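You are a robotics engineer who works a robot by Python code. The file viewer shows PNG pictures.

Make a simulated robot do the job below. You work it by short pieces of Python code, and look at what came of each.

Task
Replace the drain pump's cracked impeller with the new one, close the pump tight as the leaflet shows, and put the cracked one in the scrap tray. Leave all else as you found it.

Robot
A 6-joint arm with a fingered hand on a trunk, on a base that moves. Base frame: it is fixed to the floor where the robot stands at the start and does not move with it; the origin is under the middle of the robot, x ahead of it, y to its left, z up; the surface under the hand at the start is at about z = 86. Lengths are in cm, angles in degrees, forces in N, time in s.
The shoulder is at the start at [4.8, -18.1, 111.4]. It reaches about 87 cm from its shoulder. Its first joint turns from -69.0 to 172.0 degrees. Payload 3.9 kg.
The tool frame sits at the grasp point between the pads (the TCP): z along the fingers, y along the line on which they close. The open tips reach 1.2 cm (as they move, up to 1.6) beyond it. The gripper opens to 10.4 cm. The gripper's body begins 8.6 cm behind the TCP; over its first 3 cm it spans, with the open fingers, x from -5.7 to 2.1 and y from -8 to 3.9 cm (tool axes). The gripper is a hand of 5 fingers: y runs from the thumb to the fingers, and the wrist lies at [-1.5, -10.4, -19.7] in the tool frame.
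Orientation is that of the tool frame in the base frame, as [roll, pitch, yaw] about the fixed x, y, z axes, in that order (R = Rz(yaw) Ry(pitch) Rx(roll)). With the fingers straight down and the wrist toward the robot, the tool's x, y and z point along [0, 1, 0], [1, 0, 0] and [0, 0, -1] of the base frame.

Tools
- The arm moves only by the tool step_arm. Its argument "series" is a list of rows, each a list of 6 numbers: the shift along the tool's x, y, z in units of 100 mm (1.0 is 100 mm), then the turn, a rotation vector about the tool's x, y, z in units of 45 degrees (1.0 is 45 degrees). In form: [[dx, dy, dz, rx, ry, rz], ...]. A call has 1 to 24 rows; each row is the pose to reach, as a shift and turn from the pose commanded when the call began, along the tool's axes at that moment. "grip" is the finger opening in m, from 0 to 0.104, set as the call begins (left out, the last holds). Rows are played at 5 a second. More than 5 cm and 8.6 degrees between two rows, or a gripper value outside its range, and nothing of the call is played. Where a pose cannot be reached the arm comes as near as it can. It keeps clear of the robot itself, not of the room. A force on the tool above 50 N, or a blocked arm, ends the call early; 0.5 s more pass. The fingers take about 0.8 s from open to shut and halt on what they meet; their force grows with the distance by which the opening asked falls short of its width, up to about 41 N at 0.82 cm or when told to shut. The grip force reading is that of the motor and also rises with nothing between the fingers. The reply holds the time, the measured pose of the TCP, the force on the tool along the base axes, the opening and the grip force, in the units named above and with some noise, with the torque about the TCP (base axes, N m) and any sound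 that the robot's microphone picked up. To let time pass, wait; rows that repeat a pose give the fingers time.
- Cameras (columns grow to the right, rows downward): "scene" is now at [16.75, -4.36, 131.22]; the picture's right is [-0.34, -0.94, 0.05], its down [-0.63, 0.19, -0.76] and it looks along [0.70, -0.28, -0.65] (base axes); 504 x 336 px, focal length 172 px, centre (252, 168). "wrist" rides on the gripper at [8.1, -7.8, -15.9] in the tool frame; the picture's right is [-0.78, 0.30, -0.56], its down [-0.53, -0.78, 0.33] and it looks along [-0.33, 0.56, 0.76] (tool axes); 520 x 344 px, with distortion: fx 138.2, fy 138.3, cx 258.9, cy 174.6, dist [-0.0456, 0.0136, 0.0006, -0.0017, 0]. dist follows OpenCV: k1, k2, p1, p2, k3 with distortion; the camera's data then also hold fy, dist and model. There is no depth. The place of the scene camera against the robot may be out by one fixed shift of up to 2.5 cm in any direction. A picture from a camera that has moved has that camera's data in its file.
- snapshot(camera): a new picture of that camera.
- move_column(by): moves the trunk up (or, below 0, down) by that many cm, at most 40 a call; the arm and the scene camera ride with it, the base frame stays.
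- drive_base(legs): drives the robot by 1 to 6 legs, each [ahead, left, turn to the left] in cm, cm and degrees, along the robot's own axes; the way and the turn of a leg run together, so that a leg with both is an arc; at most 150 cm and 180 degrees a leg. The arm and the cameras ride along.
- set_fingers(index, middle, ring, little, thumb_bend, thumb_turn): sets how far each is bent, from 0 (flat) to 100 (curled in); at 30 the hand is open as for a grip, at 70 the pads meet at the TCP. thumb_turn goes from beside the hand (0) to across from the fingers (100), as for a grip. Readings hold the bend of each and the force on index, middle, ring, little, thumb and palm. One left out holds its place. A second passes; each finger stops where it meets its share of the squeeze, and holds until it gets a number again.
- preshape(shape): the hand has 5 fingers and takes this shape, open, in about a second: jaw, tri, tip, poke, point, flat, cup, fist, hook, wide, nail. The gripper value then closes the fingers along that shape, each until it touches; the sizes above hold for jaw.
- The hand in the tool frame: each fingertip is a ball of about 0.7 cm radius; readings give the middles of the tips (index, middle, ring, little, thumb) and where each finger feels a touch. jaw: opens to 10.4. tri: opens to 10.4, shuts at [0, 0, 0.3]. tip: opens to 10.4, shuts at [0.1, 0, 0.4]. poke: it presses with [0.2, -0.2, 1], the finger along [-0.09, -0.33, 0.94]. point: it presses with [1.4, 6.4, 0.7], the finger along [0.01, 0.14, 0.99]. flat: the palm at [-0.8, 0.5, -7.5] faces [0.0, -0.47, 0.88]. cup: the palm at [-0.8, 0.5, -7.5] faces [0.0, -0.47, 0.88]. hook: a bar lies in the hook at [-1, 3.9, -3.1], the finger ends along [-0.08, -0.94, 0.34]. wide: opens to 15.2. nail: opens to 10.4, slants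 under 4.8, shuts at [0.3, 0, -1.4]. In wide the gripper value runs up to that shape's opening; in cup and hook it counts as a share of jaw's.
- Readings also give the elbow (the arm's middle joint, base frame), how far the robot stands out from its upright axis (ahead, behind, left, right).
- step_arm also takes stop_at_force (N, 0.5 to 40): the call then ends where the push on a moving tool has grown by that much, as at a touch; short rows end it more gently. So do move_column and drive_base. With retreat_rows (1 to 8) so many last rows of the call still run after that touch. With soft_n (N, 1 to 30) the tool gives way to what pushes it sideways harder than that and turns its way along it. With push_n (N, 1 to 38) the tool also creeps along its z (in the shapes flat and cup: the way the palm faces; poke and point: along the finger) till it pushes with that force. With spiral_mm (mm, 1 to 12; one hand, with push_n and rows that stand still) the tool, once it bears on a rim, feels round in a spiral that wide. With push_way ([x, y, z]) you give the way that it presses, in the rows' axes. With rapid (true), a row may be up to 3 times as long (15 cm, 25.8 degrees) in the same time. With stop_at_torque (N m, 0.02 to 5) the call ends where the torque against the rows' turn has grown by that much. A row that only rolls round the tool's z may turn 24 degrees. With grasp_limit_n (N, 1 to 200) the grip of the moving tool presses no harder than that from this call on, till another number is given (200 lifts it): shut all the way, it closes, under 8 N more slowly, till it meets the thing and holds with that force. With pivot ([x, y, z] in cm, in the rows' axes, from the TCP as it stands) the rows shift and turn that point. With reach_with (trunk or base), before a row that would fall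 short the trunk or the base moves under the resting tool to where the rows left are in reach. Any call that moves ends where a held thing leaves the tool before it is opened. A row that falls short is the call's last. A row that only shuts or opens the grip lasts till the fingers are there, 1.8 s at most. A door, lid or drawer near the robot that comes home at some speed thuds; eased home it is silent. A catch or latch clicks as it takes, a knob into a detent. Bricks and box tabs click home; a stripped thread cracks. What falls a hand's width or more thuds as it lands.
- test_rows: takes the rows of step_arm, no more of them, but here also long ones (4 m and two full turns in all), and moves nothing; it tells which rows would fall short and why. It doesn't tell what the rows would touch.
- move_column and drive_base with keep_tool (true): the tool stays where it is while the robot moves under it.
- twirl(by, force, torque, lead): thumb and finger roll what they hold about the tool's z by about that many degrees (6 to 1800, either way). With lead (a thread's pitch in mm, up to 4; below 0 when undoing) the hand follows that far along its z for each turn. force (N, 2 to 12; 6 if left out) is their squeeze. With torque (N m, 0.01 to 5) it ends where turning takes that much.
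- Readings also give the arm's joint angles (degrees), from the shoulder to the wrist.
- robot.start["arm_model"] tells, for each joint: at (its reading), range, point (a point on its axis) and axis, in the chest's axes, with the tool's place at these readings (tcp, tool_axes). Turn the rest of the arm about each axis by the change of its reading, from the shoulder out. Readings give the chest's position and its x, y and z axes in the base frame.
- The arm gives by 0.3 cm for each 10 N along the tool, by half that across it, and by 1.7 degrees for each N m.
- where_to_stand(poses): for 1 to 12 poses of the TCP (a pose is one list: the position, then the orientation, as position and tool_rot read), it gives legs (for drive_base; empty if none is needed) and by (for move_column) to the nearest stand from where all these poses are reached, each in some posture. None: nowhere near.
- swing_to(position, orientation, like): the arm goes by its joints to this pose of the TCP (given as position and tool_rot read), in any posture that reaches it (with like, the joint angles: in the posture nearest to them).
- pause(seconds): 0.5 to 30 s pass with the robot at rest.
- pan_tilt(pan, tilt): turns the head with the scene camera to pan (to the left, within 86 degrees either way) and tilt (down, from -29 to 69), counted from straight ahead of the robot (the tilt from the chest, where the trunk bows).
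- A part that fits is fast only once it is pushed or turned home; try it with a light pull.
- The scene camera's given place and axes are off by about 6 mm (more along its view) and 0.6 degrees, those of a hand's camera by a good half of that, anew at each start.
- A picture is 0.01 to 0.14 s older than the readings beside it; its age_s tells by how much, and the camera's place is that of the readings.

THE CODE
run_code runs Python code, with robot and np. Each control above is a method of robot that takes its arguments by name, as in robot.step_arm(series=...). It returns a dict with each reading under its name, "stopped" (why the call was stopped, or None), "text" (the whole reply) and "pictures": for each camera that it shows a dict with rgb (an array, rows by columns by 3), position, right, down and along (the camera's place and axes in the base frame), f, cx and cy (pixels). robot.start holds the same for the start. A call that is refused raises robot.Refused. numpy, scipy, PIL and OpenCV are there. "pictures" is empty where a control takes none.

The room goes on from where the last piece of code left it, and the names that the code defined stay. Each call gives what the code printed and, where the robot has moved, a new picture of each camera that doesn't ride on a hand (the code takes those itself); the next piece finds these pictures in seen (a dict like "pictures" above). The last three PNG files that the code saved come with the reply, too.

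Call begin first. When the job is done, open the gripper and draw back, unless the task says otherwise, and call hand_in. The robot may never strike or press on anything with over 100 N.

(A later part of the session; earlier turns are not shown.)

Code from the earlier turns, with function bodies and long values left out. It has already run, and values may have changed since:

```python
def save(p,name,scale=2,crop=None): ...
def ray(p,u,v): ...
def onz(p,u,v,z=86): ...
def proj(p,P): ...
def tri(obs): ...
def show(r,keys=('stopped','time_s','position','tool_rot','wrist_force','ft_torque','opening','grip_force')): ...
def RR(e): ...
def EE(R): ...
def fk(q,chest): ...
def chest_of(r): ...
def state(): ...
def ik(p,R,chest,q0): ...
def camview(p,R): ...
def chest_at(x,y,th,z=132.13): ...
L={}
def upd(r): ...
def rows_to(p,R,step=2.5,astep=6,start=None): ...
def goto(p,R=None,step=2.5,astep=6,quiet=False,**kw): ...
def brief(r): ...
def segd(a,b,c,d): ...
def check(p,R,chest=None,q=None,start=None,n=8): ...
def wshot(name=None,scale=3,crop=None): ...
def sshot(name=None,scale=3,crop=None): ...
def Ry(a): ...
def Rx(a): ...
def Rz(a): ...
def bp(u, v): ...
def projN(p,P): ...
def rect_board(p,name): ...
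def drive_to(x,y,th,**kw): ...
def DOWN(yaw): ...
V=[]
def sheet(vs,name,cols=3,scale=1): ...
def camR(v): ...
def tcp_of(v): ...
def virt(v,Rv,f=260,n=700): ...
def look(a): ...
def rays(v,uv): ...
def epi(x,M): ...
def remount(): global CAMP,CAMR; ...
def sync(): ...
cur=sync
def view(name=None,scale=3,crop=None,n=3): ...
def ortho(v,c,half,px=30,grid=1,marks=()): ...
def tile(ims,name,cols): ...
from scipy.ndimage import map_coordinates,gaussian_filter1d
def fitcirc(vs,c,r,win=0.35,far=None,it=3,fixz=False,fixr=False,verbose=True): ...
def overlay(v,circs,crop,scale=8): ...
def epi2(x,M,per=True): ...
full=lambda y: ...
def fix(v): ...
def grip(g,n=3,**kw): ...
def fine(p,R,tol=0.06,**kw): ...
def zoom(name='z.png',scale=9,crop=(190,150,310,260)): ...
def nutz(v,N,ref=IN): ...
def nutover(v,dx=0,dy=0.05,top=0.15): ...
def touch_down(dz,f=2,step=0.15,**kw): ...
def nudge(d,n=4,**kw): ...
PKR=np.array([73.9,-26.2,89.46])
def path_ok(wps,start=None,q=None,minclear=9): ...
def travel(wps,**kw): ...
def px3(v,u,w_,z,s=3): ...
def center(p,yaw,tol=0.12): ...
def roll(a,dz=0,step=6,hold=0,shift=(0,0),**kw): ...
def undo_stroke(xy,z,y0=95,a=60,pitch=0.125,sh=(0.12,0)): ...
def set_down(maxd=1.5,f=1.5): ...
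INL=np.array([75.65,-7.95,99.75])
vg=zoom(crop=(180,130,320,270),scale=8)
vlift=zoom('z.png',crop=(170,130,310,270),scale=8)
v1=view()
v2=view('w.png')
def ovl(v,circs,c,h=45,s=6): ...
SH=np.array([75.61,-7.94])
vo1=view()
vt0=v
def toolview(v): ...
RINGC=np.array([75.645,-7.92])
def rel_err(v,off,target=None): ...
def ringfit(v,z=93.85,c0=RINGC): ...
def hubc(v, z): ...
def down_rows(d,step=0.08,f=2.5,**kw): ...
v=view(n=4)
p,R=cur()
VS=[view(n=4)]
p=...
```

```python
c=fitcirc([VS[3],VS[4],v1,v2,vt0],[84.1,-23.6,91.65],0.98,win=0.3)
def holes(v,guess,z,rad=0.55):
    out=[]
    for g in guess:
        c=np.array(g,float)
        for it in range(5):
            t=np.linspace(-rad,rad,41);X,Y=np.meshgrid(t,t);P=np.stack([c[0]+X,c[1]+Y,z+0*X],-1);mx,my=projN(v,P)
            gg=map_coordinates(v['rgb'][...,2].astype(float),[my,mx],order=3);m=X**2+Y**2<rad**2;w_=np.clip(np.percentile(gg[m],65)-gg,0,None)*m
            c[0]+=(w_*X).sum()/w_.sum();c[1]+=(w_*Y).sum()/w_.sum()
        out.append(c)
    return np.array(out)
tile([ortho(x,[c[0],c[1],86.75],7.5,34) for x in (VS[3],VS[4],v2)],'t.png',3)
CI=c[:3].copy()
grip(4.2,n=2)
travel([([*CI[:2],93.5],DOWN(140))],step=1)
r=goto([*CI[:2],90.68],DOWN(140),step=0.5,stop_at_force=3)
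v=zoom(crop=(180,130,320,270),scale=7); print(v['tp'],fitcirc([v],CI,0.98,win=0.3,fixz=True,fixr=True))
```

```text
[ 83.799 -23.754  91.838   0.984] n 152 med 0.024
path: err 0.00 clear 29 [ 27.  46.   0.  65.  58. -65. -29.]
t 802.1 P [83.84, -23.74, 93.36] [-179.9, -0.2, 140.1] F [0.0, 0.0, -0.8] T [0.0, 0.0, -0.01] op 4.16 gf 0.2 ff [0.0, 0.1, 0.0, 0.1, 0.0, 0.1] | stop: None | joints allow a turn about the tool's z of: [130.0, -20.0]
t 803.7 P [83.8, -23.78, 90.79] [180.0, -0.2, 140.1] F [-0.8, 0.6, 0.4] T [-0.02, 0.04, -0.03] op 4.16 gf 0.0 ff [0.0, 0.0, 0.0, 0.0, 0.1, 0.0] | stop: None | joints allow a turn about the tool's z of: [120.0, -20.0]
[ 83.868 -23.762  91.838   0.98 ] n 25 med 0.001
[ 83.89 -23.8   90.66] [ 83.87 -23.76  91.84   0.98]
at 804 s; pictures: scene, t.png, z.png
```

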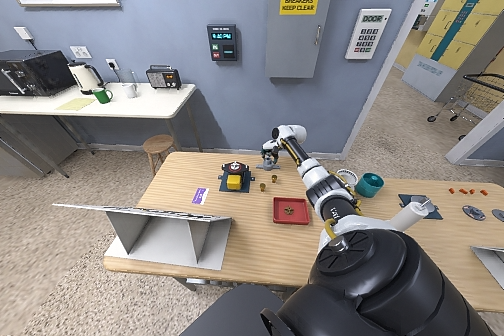

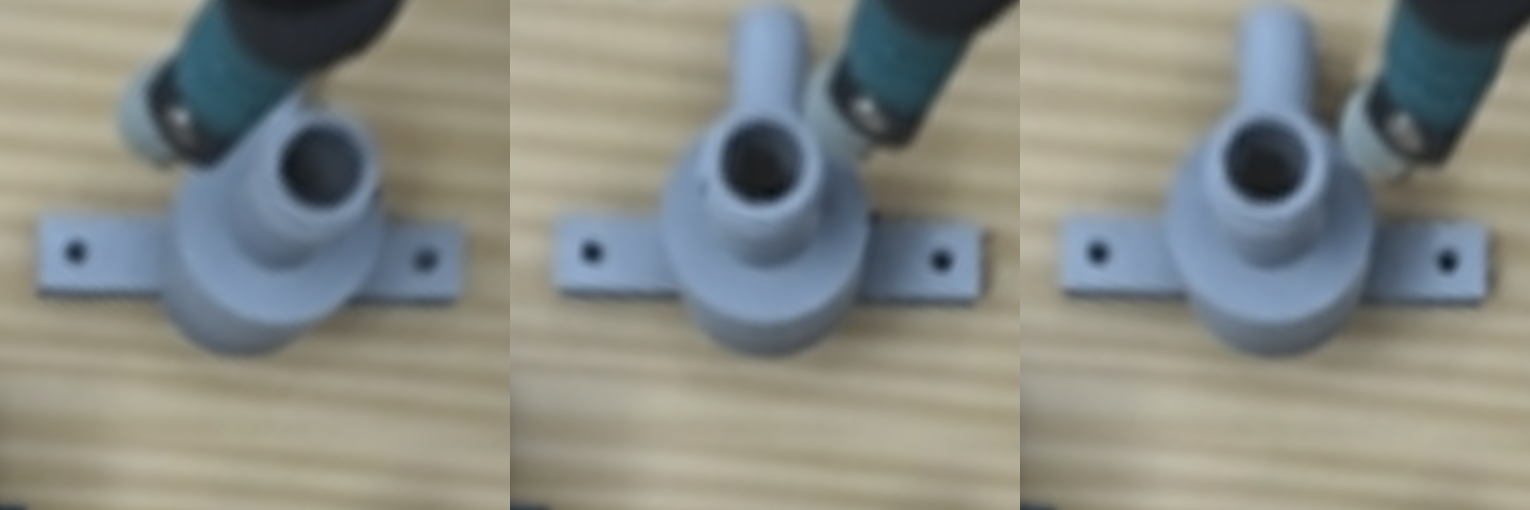

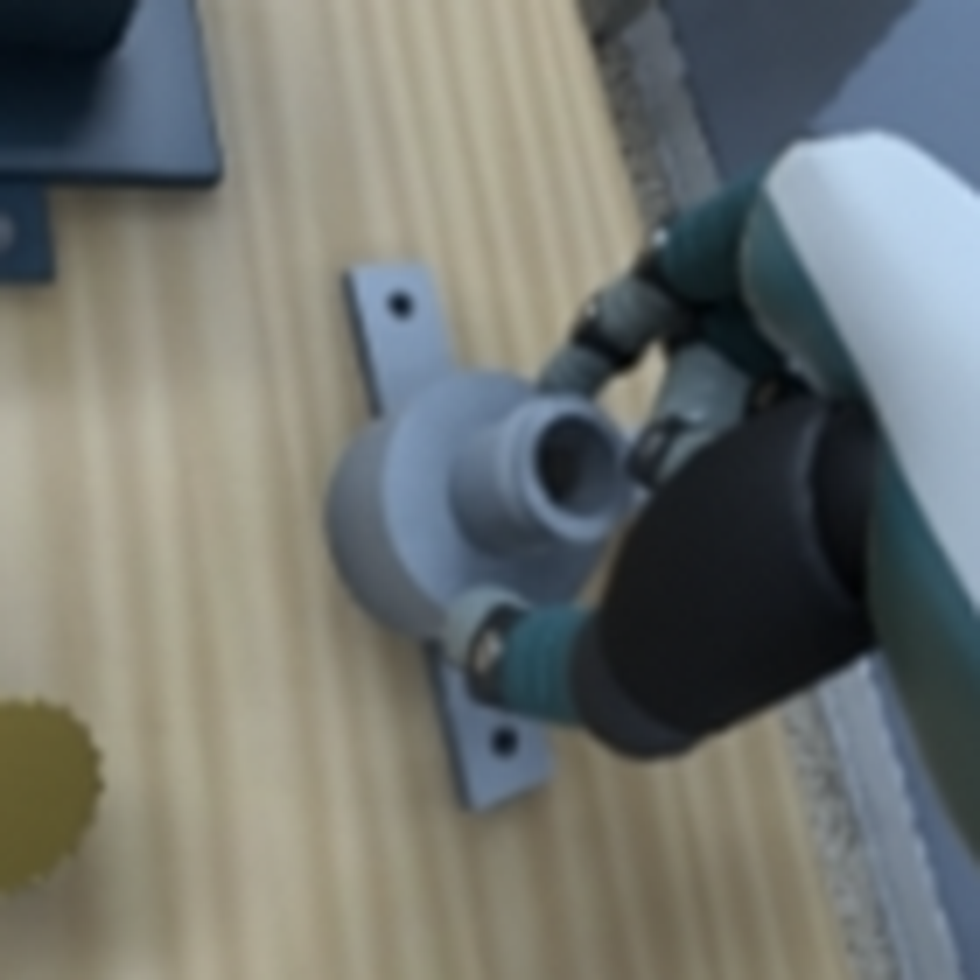

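```python
vk0=V[-1]
r=grip(0,n=8,grasp_limit_n=4); brief(r)
r=grip(0,n=4,grasp_limit_n=10); brief(r)
vk1=view(n=4)
gz=86.75;g=[CI[:2]+[0.12,5.2],CI[:2]-[0.12,5.2]]
for x in (vk0,vk1):
    h=holes(x,g,gz);print(h.ravel(),np.linalg.norm(h[0]-h[1]),x['tp'])
p,R=cur(); r=goto(p+[0,0,3],R,step=0.6)
vk2=view(n=4)
def holes_tool(v,dz=3.95):
    t=toolview(v); d=np.array([np.cos(np.radians(88.5-140)),np.sin(np.radians(88.5-140))])*5.2
    h=holes(t,[d,-d],-dz); return h
for x in (vg,vlift,vk1,vk2):
    h=holes_tool(x); print(h.ravel(),'mid',h.mean(0),'len %.2f'%np.linalg.norm(h[0]-h[1]),'ang %.2f'%np.degrees(np.arctan2(*(h[0]-h[1])[::-1])),fitcirc([toolview(x)],[0,0,1.0],.98,win=.3,fixz=True,fixr=True,verbose=False)[:2])
```

```text
t 806.1 P [83.79, -23.81, 90.81] [180.0, -0.2, 140.1] F [-0.2, 0.0, 0.0] T [-0.02, -0.01, -0.04] op 2.42 gf 4.1 ff [3.1, 0.0, 0.1, 0.0, 3.2, 0.1] | stop: None | mean force: [0.0, 0.11, -0.06] / touch: [[-0.06, 1.28, 0.42], -, -, -, [0.26, -1.39, 0.27]] / joints allow a turn about the tool's z of: [120.0, -20.0]
t 807.0 P [83.8, -23.81, 90.81] [180.0, -0.1, 140.1] F [0.2, 0.0, 0.2] T [0.02, -0.01, 0.0] op 2.35 gf 10.1 ff [8.6, 0.0, 0.1, 0.1, 8.5, 0.0] | stop: None | mean force: [-0.21, -0.24, 0.0] / touch: [[-0.03, 1.27, 0.42], -, -, -, [0.19, -1.36, 0.32]] / joints allow a turn about the tool's z of: [120.0, -20.0]
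[ 83.95 -18.64  83.74 -28.86] 10.227150037125243 [ 83.89 -23.8   90.66]
[ 84.14 -18.87  83.15 -29.08] 10.258933149469744 [ 83.89 -23.83  90.68]
t 808.3 P [83.76, -23.79, 93.82] [180.0, -0.1, 140.1] F [0.2, 0.4, 0.6] T [-0.01, 0.0, -0.02] op 2.35 gf 10.0 ff [8.6, 0.1, 0.0, 0.0, 8.5, 0.0] | stop: None | touch: [[-0.02, 1.21, 0.36], -, -, -, [0.18, -1.35, 0.28]] / joints allow a turn about the tool's z of: [130.0, -30.0]
[ 2.99 -3.77 -3.59  3.33] mid [-0.3  -0.22] len 9.68 ang -47.22 [0.23 0.18]
[ 3.31 -3.86 -2.79  4.4 ] mid [0.26 0.27] len 10.27 ang -53.61 [0.21 0.19]
[ 2.97 -3.97 -2.82  4.51] mid [0.07 0.27] len 10.27 ang -55.65 [-0.04  0.13]
[ 3.   -3.98 -2.81  4.51] mid [0.1  0.27] len 10.29 ang -55.60 [-0.05  0.12]
at 808 s; pictures: scene
```

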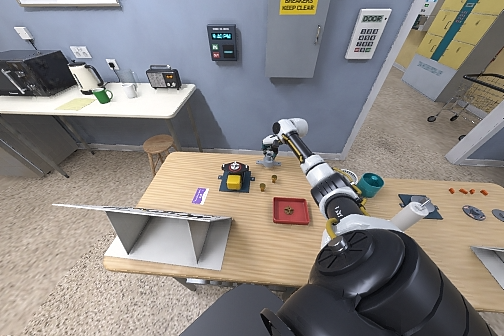

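```python
travel([([83,-21,102.5],DOWN(140)),([77,-9,103.5],DOWN(143)),([75.65,-7.9,102.5],DOWN(143.5))],step=1.2)
vk3=view(n=5)
def rot_view(v,ang,c):
    Rm=Rz(-ang); d=dict(v); d.update(position=Rm@(v['position']-np.array(c)),right=Rm@v['right'],down=Rm@v['down'],along=Rm@v['along']); return d
def strip(v,ang,c,px=100):
    # long axis (heading ang) horizontal; c: centre incl. height
    t=rot_view(v,ang-90,c); im=ortho(t,[0,0,0],7.5,px,marks=[(0,5.195,.33),(0,-5.195,.33)])
    n=im.shape[0]; im=im[n//2-int(1.7*px):n//2+int(1.7*px)].copy(); m=im.shape[0]//2
    for y in (-1.1,1.1): im[int(m+y*px),::6]=(0,255,0)
    return im
tile([strip(toolview(vg),-52.3,[0.1,0.1,-4.15]),strip(toolview(vk2),-55.6,[0,0.15,-4.1]),strip(toolview(vk3),-55.6,[0,0.15,-4.1]),strip(vk3,87.7,[*RINGC,95.8])],'t.png',1)
save(vk3,'z.png',7,(170,130,310,270))
```

```text
path: err 0.00 clear 24 [ 30.  31.   0.  92.  38. -85.  -9.]
t 814.0 P [75.68, -7.89, 102.54] [179.9, -0.4, 143.2] F [-0.6, 0.0, -0.8] T [0.03, 0.02, -0.01] op 2.35 gf 10.0 ff [8.4, 0.0, 0.0, 0.0, 8.6, 0.1] | stop: None | touch: [[0.03, 1.36, 0.38], -, -, -, [0.25, -1.4, 0.32]] / joints allow a turn about the tool's z of: [150.0, -70.0]
at 814 s; pictures: scene, t.png, z.png
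```

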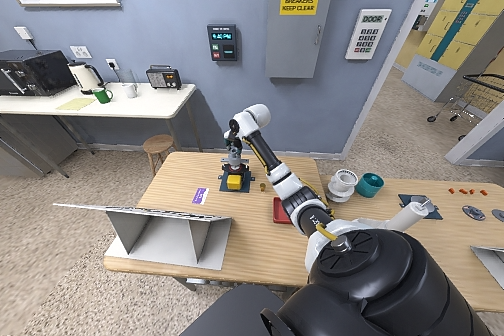

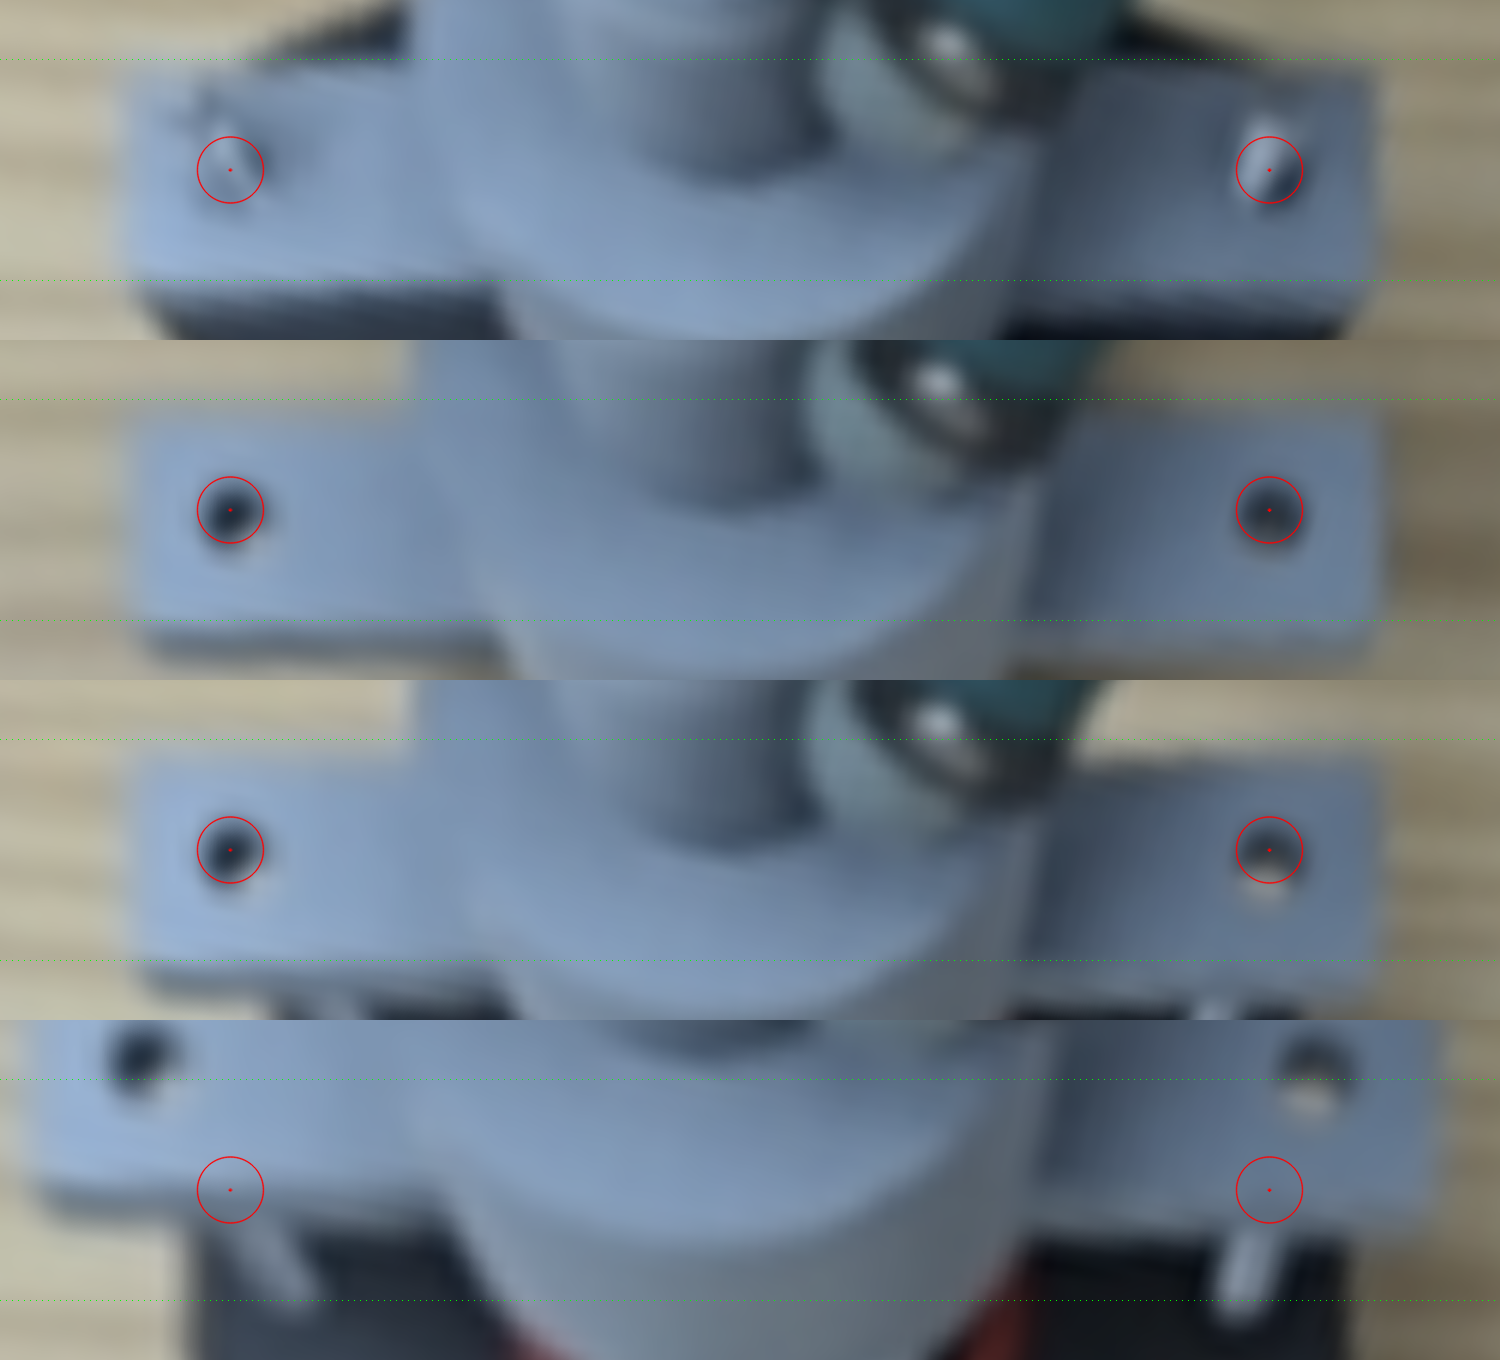

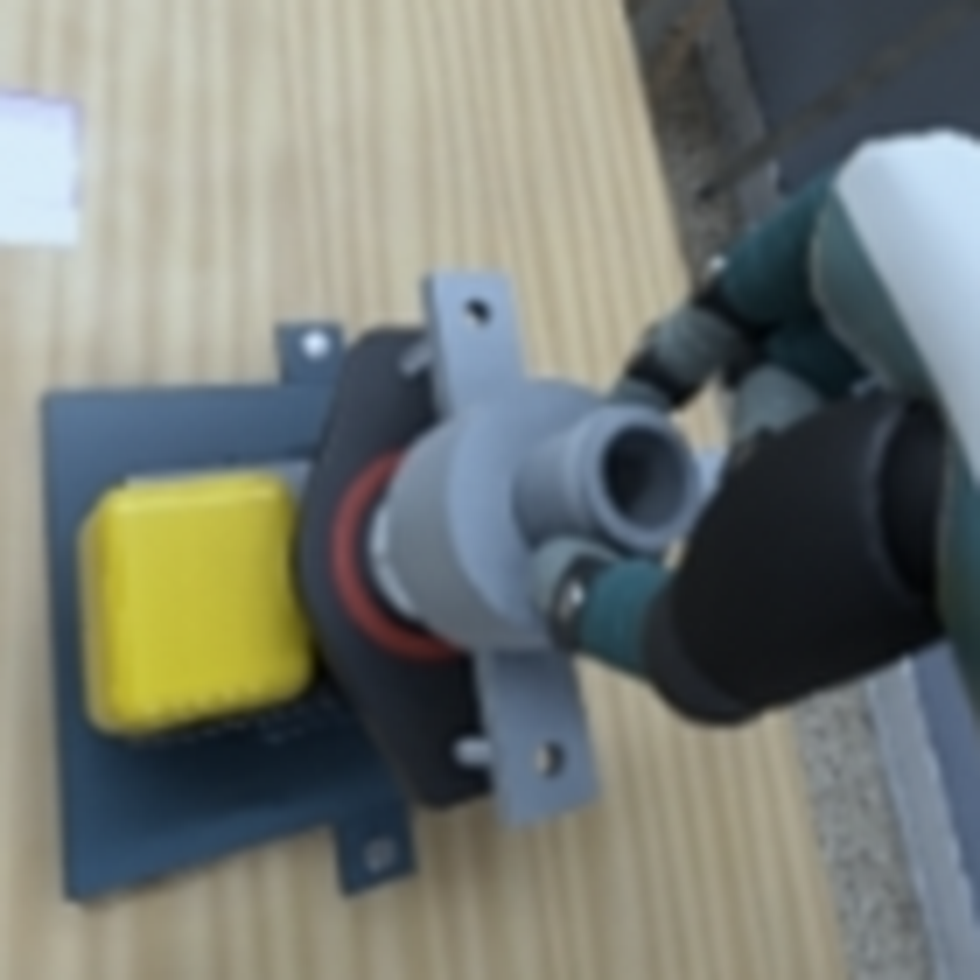

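```python
OFFC=np.array([0.045,-0.25,4.15]); R=DOWN(143.3)
tgt=np.r_[RINGC,0]-R@np.array([OFFC[0],OFFC[1],0])
goto([*tgt[:2],101.6],R,step=0.4,stop_at_force=3)
for i in range(4):
    v=view(n=4); rg=ringfit(v); ax=v['tp']+v['tR']@OFFC; e=rg[0]-ax[:2]; print(v['tp'],EE(v['tR']),rg,e)
    if np.linalg.norm(e)<0.05: break
    nudge([float(e[0]),float(e[1]),0],n=3)
tile([strip(toolview(v),-55.6,[0,0.15,-4.1]),strip(v,87.7,[*rg[0],93.85])],'t.png',1)
```

```text
t 814.9 P [75.97, -7.81, 101.53] [180.0, 0.2, 143.7] F [-0.6, -0.4, -1.3] T [-0.02, -0.01, 0.0] op 2.35 gf 9.8 ff [8.5, 0.1, 0.1, 0.0, 8.5, 0.0] | stop: None | touch: [[0.0, 1.31, 0.33], -, -, -, [0.16, -1.44, 0.25]] / joints allow a turn about the tool's z of: [150.0, -70.0]
[ 75.95  -7.88 101.57] [179.93   0.18 143.61] (array([75.66, -8.03]), np.int64(32), np.float64(0.008), np.float64(2.55)) [-0.11  0.03]
nudge [-0.11319109701847196, 0.027756251406906074, 0] P [75.86, -7.79, 101.67] meanF [0.06, 0.16, 0.2] T [0.01, 0.02, -0.01] op 2.35 None
[ 75.77  -7.83 101.44] [179.87   0.2  143.68] (array([75.51, -7.97]), np.int64(31), np.float64(0.012), np.float64(2.55)) [-0.09  0.03]
nudge [-0.09354888665440342, 0.028694967464892862, 0] P [75.68, -7.81, 101.62] meanF [-0.21, -0.06, -0.36] T [0.0, 0.0, 0.01] op 2.35 None
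[ 75.66  -7.85 101.72] [-179.98    0.22  143.68] (array([75.59, -8.06]), np.int64(29), np.float64(0.014), np.float64(2.552)) [ 0.1  -0.02]
nudge [0.1047296681804255, -0.01912120332319489, 0] P [75.66, -7.68, 101.58] meanF [-0.27, 0.01, -0.24] T [-0.02, 0.0, -0.02] op 2.35 None
[ 75.85  -7.75 101.63] [179.84   0.18 143.77] (array([75.7 , -7.92]), np.int64(30), np.float64(0.013), np.float64(2.551)) [ 0.02 -0.  ]
at 817 s; pictures: scene, t.png
```

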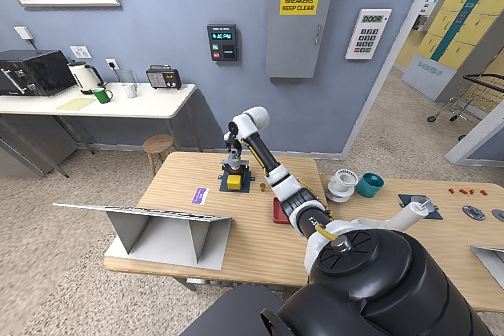

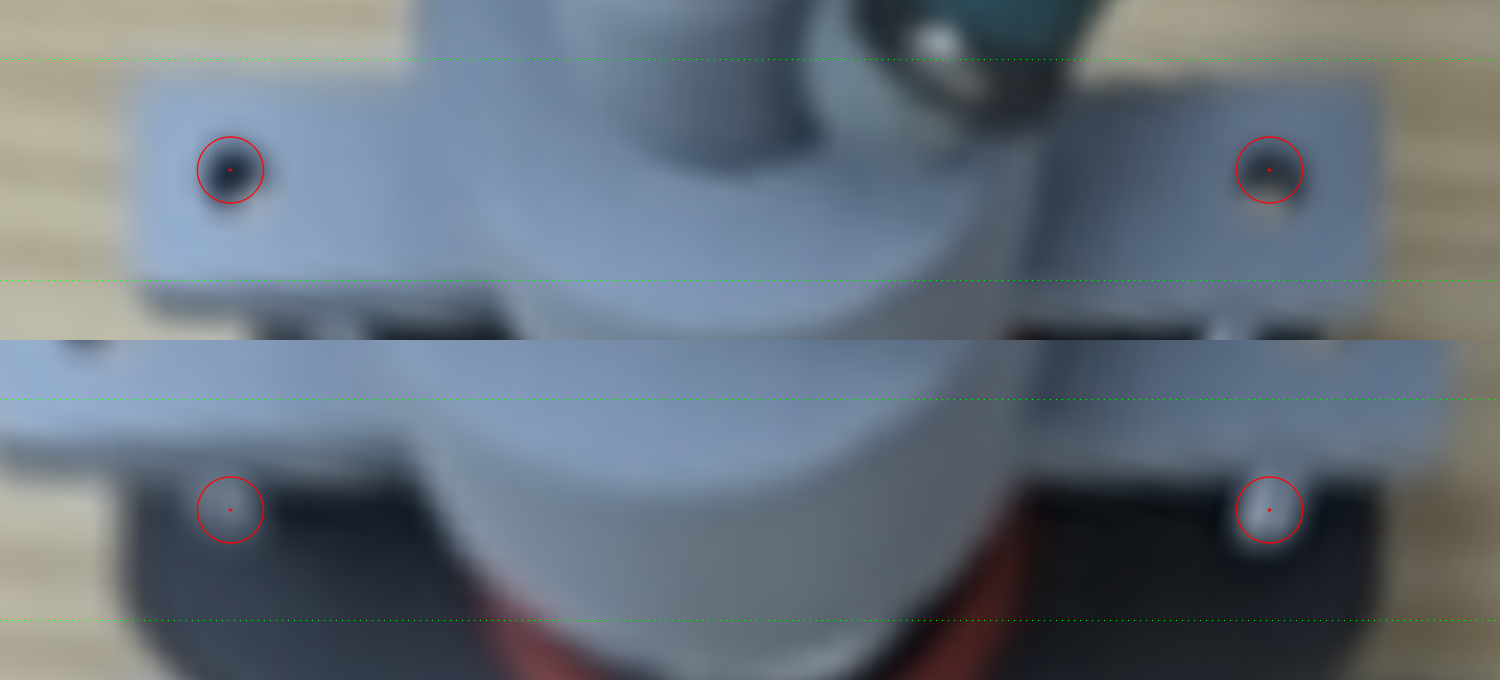

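```python
roll(-0.3)
r=down_rows(1.6,f=2.5)
v=view(n=4); print(v['tp'])
tile([strip(toolview(v),-55.6,[0,0.15,-4.1])],'t.png',1); save(v,'z.png',7,(170,130,310,270))
```

```text
t 822.2 P [75.83, -7.67, 100.08] [-179.9, 0.1, 143.2] F [0.0, 0.1, -1.3] T [0.01, -0.01, 0.0] op 2.35 gf 10.4 ff [8.6, 0.1, 0.1, 0.0, 8.8, 0.0] | stop: None | touch: [[0.07, 1.3, 0.4], -, -, -, [0.28, -1.4, 0.27]] / joints allow a turn about the tool's z of: [150.0, -70.0]
[ 75.96  -7.64 100.05]
at 822 s; pictures: scene, t.png, z.png
```

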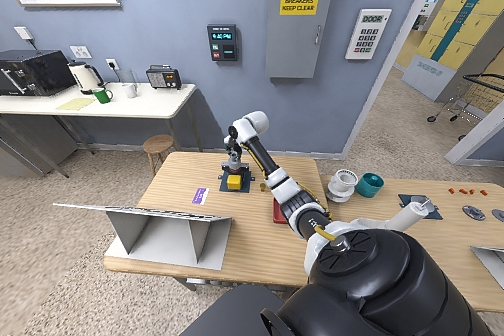

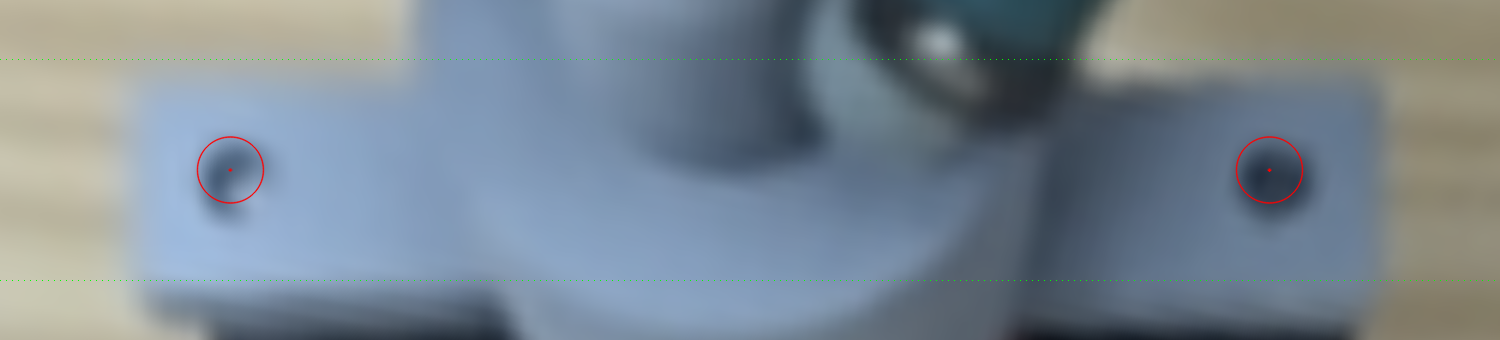

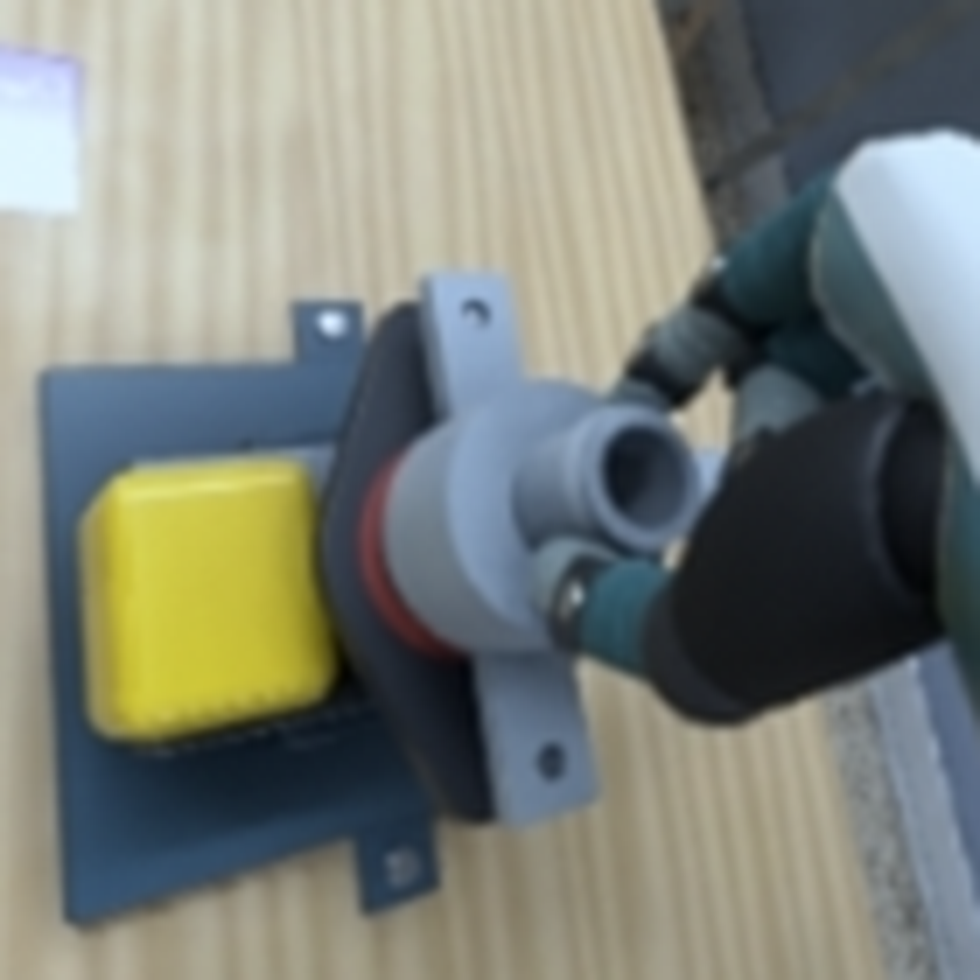

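```python
nudge([-0.04,-0.02,0],n=2)
r=down_rows(1.7,f=3)
for i in range(4):
    r=nudge([0,0,-0.07])
    if r['mean force'][2]>3: break
v=view(n=4); print(v['tp'])
tile([strip(toolview(x),a,c_) for x,a,c_ in ((v,-55.6,[0,0.15,-4.1]),(vg,-52.3,[0.1,0.1,-4.15]))],'t.png',1); save(v,'z.png',7,(170,130,310,270))
```

```text
nudge [-0.04, -0.02, 0] P [75.79, -7.69, 100.06] meanF None T [-0.03, 0.07, -0.01] op 2.35 None
t 827.4 P [75.72, -7.85, 98.66] [180.0, 0.1, 143.2] F [-0.4, 0.4, 0.3] T [0.0, 0.0, 0.03] op 2.32 gf 9.2 ff [9.1, 0.0, 0.1, 0.1, 9.0, 0.0] | stop: stopped in row 21: the force on the tool changed by as much as was asked; the commanded pose now lies on the row's line, as far along as the tool got | touch: [[0.0, 1.31, 0.42], -, -, -, [0.12, -1.49, 0.28]] / joints allow a turn about the tool's z of: [150.0, -70.0] / stopped in row 21: the force on the tool changed by as much as was asked; the commanded pose now lies on the row's line, as far along as the tool got
nudge [0, 0, -0.07] P [75.67, -7.8, 98.64] meanF [-0.07, -0.34, 1.51] T [0.04, -0.02, 0.01] op 2.31 None
nudge [0, 0, -0.07] P [75.69, -7.8, 98.64] meanF [-0.2, -0.06, 2.21] T [-0.01, -0.01, 0.03] op 2.26 None
nudge [0, 0, -0.07] P [75.7, -7.81, 98.62] meanF [-0.3, 0.5, 3.64] T [0.0, 0.02, 0.0] op 2.26 None
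[75.91 -7.75 98.65]
at 830 s; pictures: scene, t.png, z.png
```

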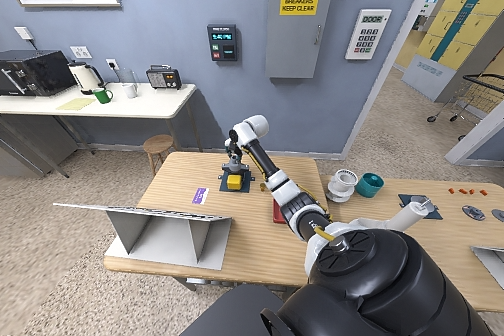

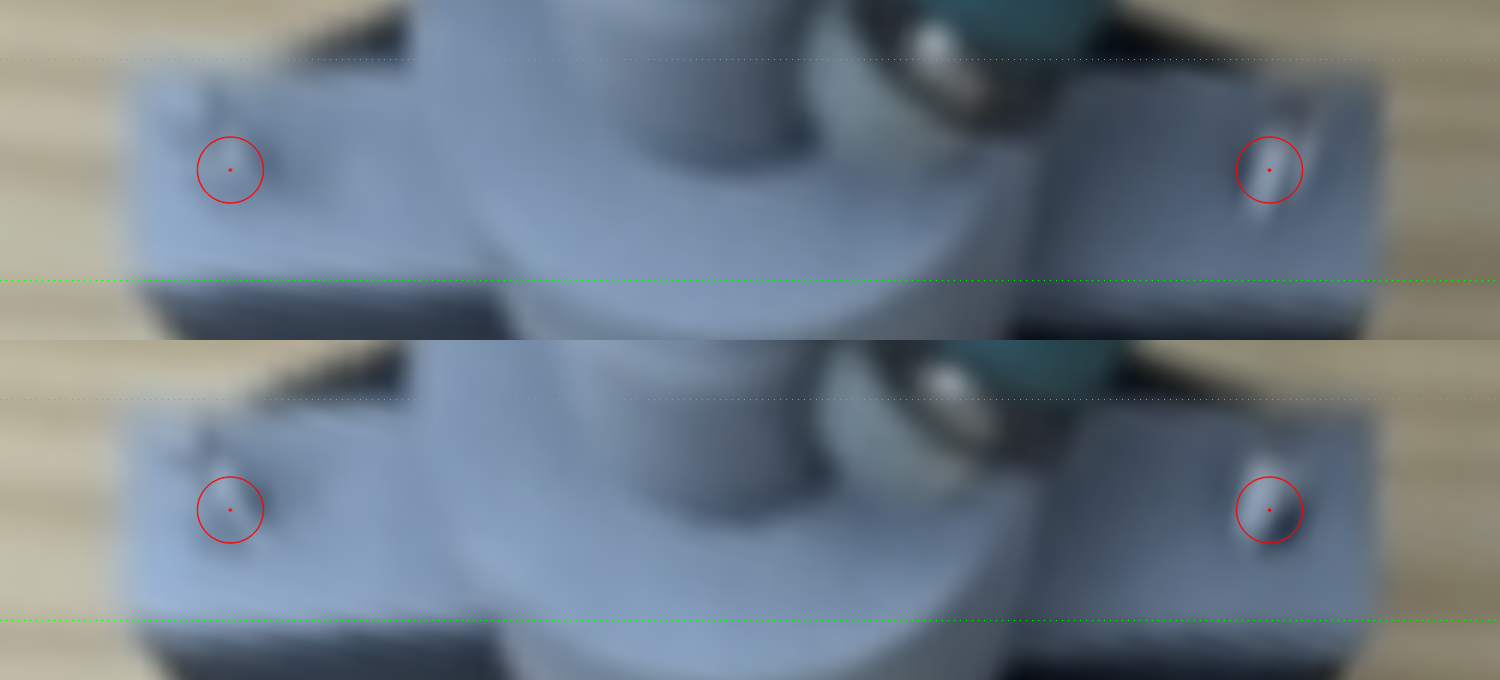

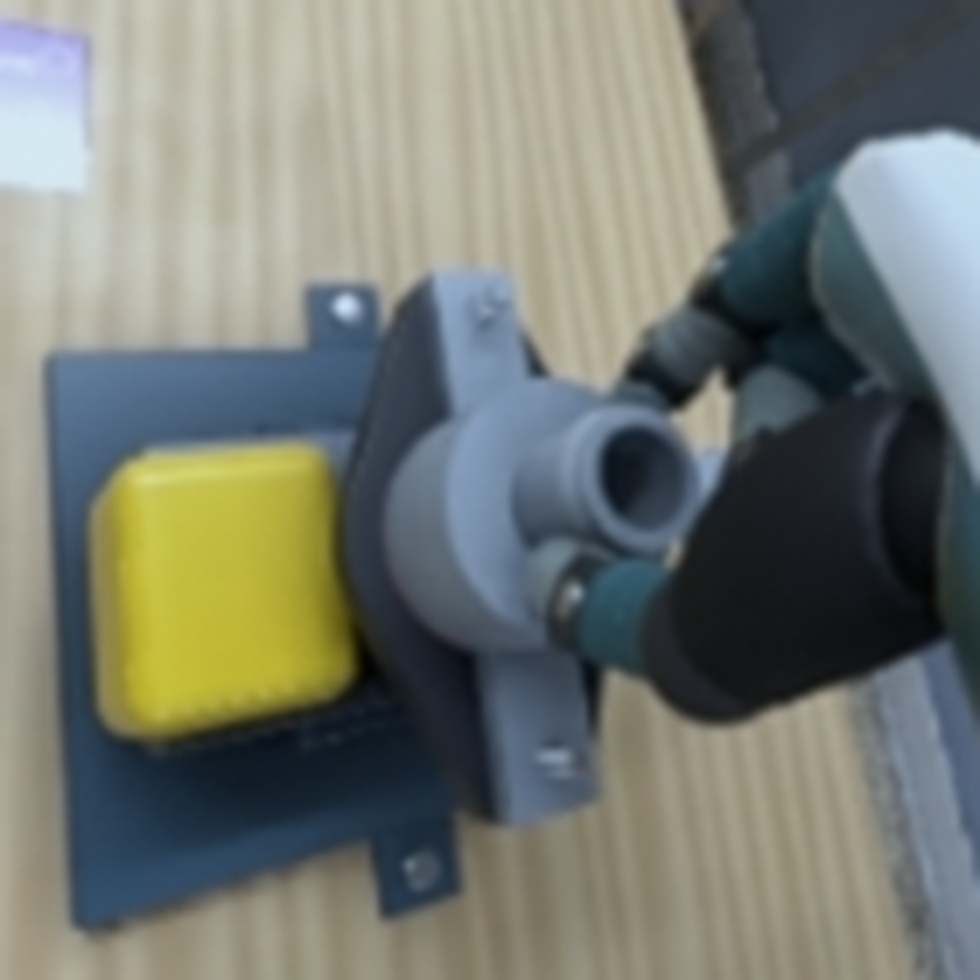

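```python
nudge([0,0,0.1]); grip(0,n=2,grasp_limit_n=3); grip(4.0,n=4)
p,R=cur(); goto(p+[0,0,4.5],R,step=1,stop_at_force=4)
vcs=view(n=4)
travel([([76,-16,103],DOWN(140)),([76,-22,97],DOWN(140)),([*PKR[:2],93.5],DOWN(140))],step=1.2)
va=view(n=4); a=fitcirc([va],PKR,1.3,far=-0.3,fixr=True,fixz=True,win=0.4)
r=goto([*PKR[:2],89.4],DOWN(140),step=0.5,stop_at_force=3)
vb=view(n=4); b=fitcirc([vb],PKR,1.3,far=-0.3,fixr=True,fixz=True,win=0.4); print(vb['tp'],b[:2]-vb['tp'][:2])
tile([overlay(vb,[b],(215,165,295,235),9)],'t.png',1)
```

```text
nudge [0, 0, 0.1] P [75.7, -7.81, 98.63] meanF [-1.03, 0.94, 2.71] T [0.04, 0.01, 0.03] op 2.26 None
t 835.9 P [75.83, -7.83, 103.05] [180.0, 0.2, 143.2] F [0.1, -0.8, 0.8] T [-0.02, 0.0, 0.01] op 4.03 gf 0.1 ff [0.0, 0.0, 0.0, 0.1, 0.0, 0.0] | stop: None | joints allow a turn about the tool's z of: [150.0, -70.0]
path: err 0.00 clear 25 [-14.  69.   0.  98.  68. -42.  -1.]
t 841.7 P [73.81, -26.01, 93.36] [-180.0, -0.1, 140.2] F [-0.5, -0.3, 0.1] T [-0.02, -0.02, -0.04] op 4.03 gf 0.0 ff [0.1, 0.0, 0.1, 0.0, 0.0, 0.1] | stop: None | joints allow a turn about the tool's z of: [130.0, -90.0]
[ 73.876 -26.245  89.46    1.3  ] n 28 med 0.004
t 843.8 P [73.9, -26.1, 89.41] [179.8, 0.2, 139.6] F [-0.5, 0.2, 0.0] T [-0.02, 0.02, 0.02] op 4.03 gf 0.1 ff [0.0, 0.0, 0.1, 0.0, 0.1, 0.0] | stop: None | joints allow a turn about the tool's z of: [180.0, -80.0]
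[ 74.077 -26.204  89.46    1.3  ] n 13 med 0.007
[ 74.02 -26.14  89.46] [ 0.06 -0.07]
at 844 s; pictures: scene, t.png
```

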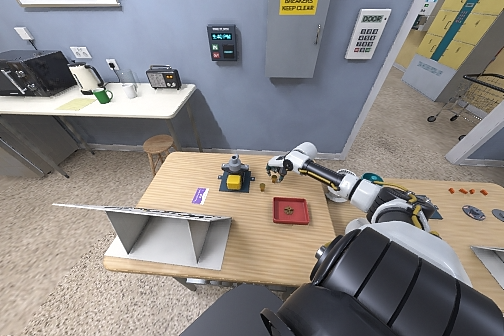

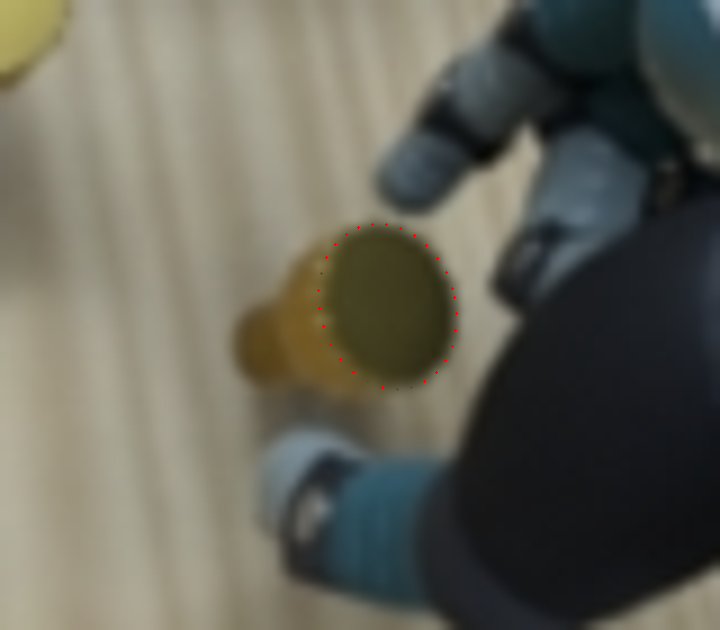

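```python
nudge([0.08,-0.08,-0.1],n=3)
grip(3.1,n=2)
r=grip(0,n=8,grasp_limit_n=3); brief(r)
r=grip(0,n=4,grasp_limit_n=10); brief(r)
vq0=view(n=4)
p,R=cur(); goto(p+[0,0,3],R,step=0.7)
vq1=view(n=5)
def nut_in_hand(v,top,L_=3.66):
    t=toolview(v)
    a=fitcirc([t],[0,0,top],1.3,far=-0.3,fixr=True,fixz=True,win=0.45,verbose=False)
    # near rim of the shank's foot: brass-coloured outline
    return a,ortho(t,[0,0,top],2,100,marks=[(a[0],a[1],1.3)]),ortho(t,[0,0,top-L_],2,100,marks=[(a[0],a[1],.8)])
topq=89.46-vq0['tp'][2];print(topq)
o0=nut_in_hand(vb,89.46-vb['tp'][2]);o1=nut_in_hand(vq1,topq);print(o0[0],o1[0])
tile([o0[1],o0[2],o1[1],o1[2]],'t.png',4)
```

```text
nudge [0.08, -0.08, -0.1] P [73.94, -26.33, 89.22] meanF [0.09, 0.58, -0.26] T [0.01, 0.01, 0.01] op 4.03 None
t 848.2 P [73.93, -26.31, 89.21] [179.8, 0.3, 139.7] F [0.6, -0.1, 0.6] T [0.02, 0.02, 0.02] op 2.36 gf 3.1 ff [2.8, 0.1, 0.0, 0.1, 2.6, 0.1] | stop: None | mean force: [-0.07, 0.26, 0.19] / touch: [[-0.07, 1.27, 0.44], -, -, -, [0.04, -1.38, 0.28]] / joints allow a turn about the tool's z of: [180.0, -80.0]
t 849.1 P [73.93, -26.32, 89.2] [179.8, 0.3, 139.7] F [0.6, -0.8, 0.3] T [-0.03, 0.0, -0.02] op 2.19 gf 9.7 ff [9.0, 0.0, 0.1, 0.0, 8.8, 0.0] | stop: None | mean force: [0.06, 0.03, 0.2] / touch: [[0.01, 1.28, 0.33], -, -, -, [0.03, -1.33, 0.26]] / joints allow a turn about the tool's z of: [180.0, -80.0]
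t 850.5 P [74.08, -26.3, 92.19] [179.7, 0.3, 139.6] F [-0.6, 0.2, 0.0] T [0.01, 0.01, -0.03] op 2.21 gf 9.7 ff [8.7, 0.0, 0.1, 0.0, 8.7, 0.1] | stop: None | touch: [[0.05, 1.29, 0.41], -, -, -, [0.0, -1.3, 0.33]] / joints allow a turn about the tool's z of: [140.0, -90.0]
0.1762162012264099
[-0.07  0.02 -0.    1.3 ] [0.13 0.14 0.18 1.3 ]
at 850 s; pictures: scene, t.png
```

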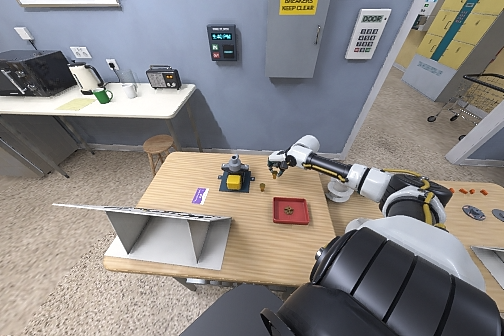

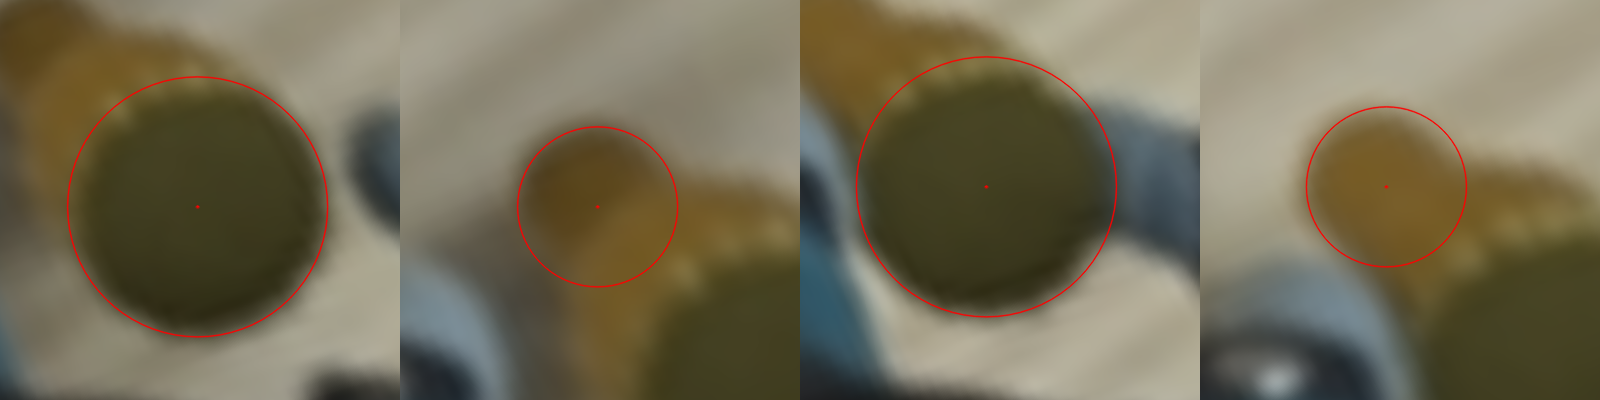

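```python
SR=np.array([75.43,-13.11]);SL=np.array([75.85,-2.73])
OFFN=np.array([0.1,-0.16,3.5]); R=DOWN(165)
tgt=np.r_[SR,0]-R@np.array([OFFN[0],OFFN[1],0])
travel([([76,-23,97],DOWN(140)),([76,-19,102],DOWN(150)),([*tgt[:2],102.5],R)],step=1.2)
v=view(n=5); o=nut_in_hand(v,topq); print(o[0],v['tp'],v['tp']+v['tR']@OFFN)
fitcirc([v],INL,0.98,win=0.3,fixz=True,fixr=True);fitcirc([vcs],INL,0.98,win=0.3,fixz=True,fixr=True)
tile([o[1],o[2],ortho(v,[*SR,95.8],1,200,marks=[(*SR,.28)]),ortho(v,[*SR,94.6],1,200,marks=[(*SR,.4)])],'t.png',4); save(v,'z.png',9,(190,150,310,260))
```

```text
path: err 0.00 clear 28 [ 29.  43.   0.  88.  62. -85. -31.]
t 855.5 P [75.55, -12.87, 102.58] [-179.9, 0.2, 165.0] F [-0.1, 0.6, -0.6] T [0.01, 0.03, 0.01] op 2.21 gf 10.1 ff [8.9, 0.0, 0.0, 0.0, 8.9, 0.0] | stop: None | touch: [[-0.08, 1.3, 0.37], -, -, -, [-0.11, -1.44, 0.31]] / joints allow a turn about the tool's z of: [140.0, -50.0]
[0.16 0.12 0.18 1.3 ] [ 75.54 -12.8  102.4 ] [ 75.42 -12.93  98.9 ]
[75.711 -7.963 99.75   0.98 ] n 48 med 0.021
[75.577 -7.946 99.75   0.98 ] n 48 med 0.001
at 855 s; pictures: scene, t.png, z.png
```

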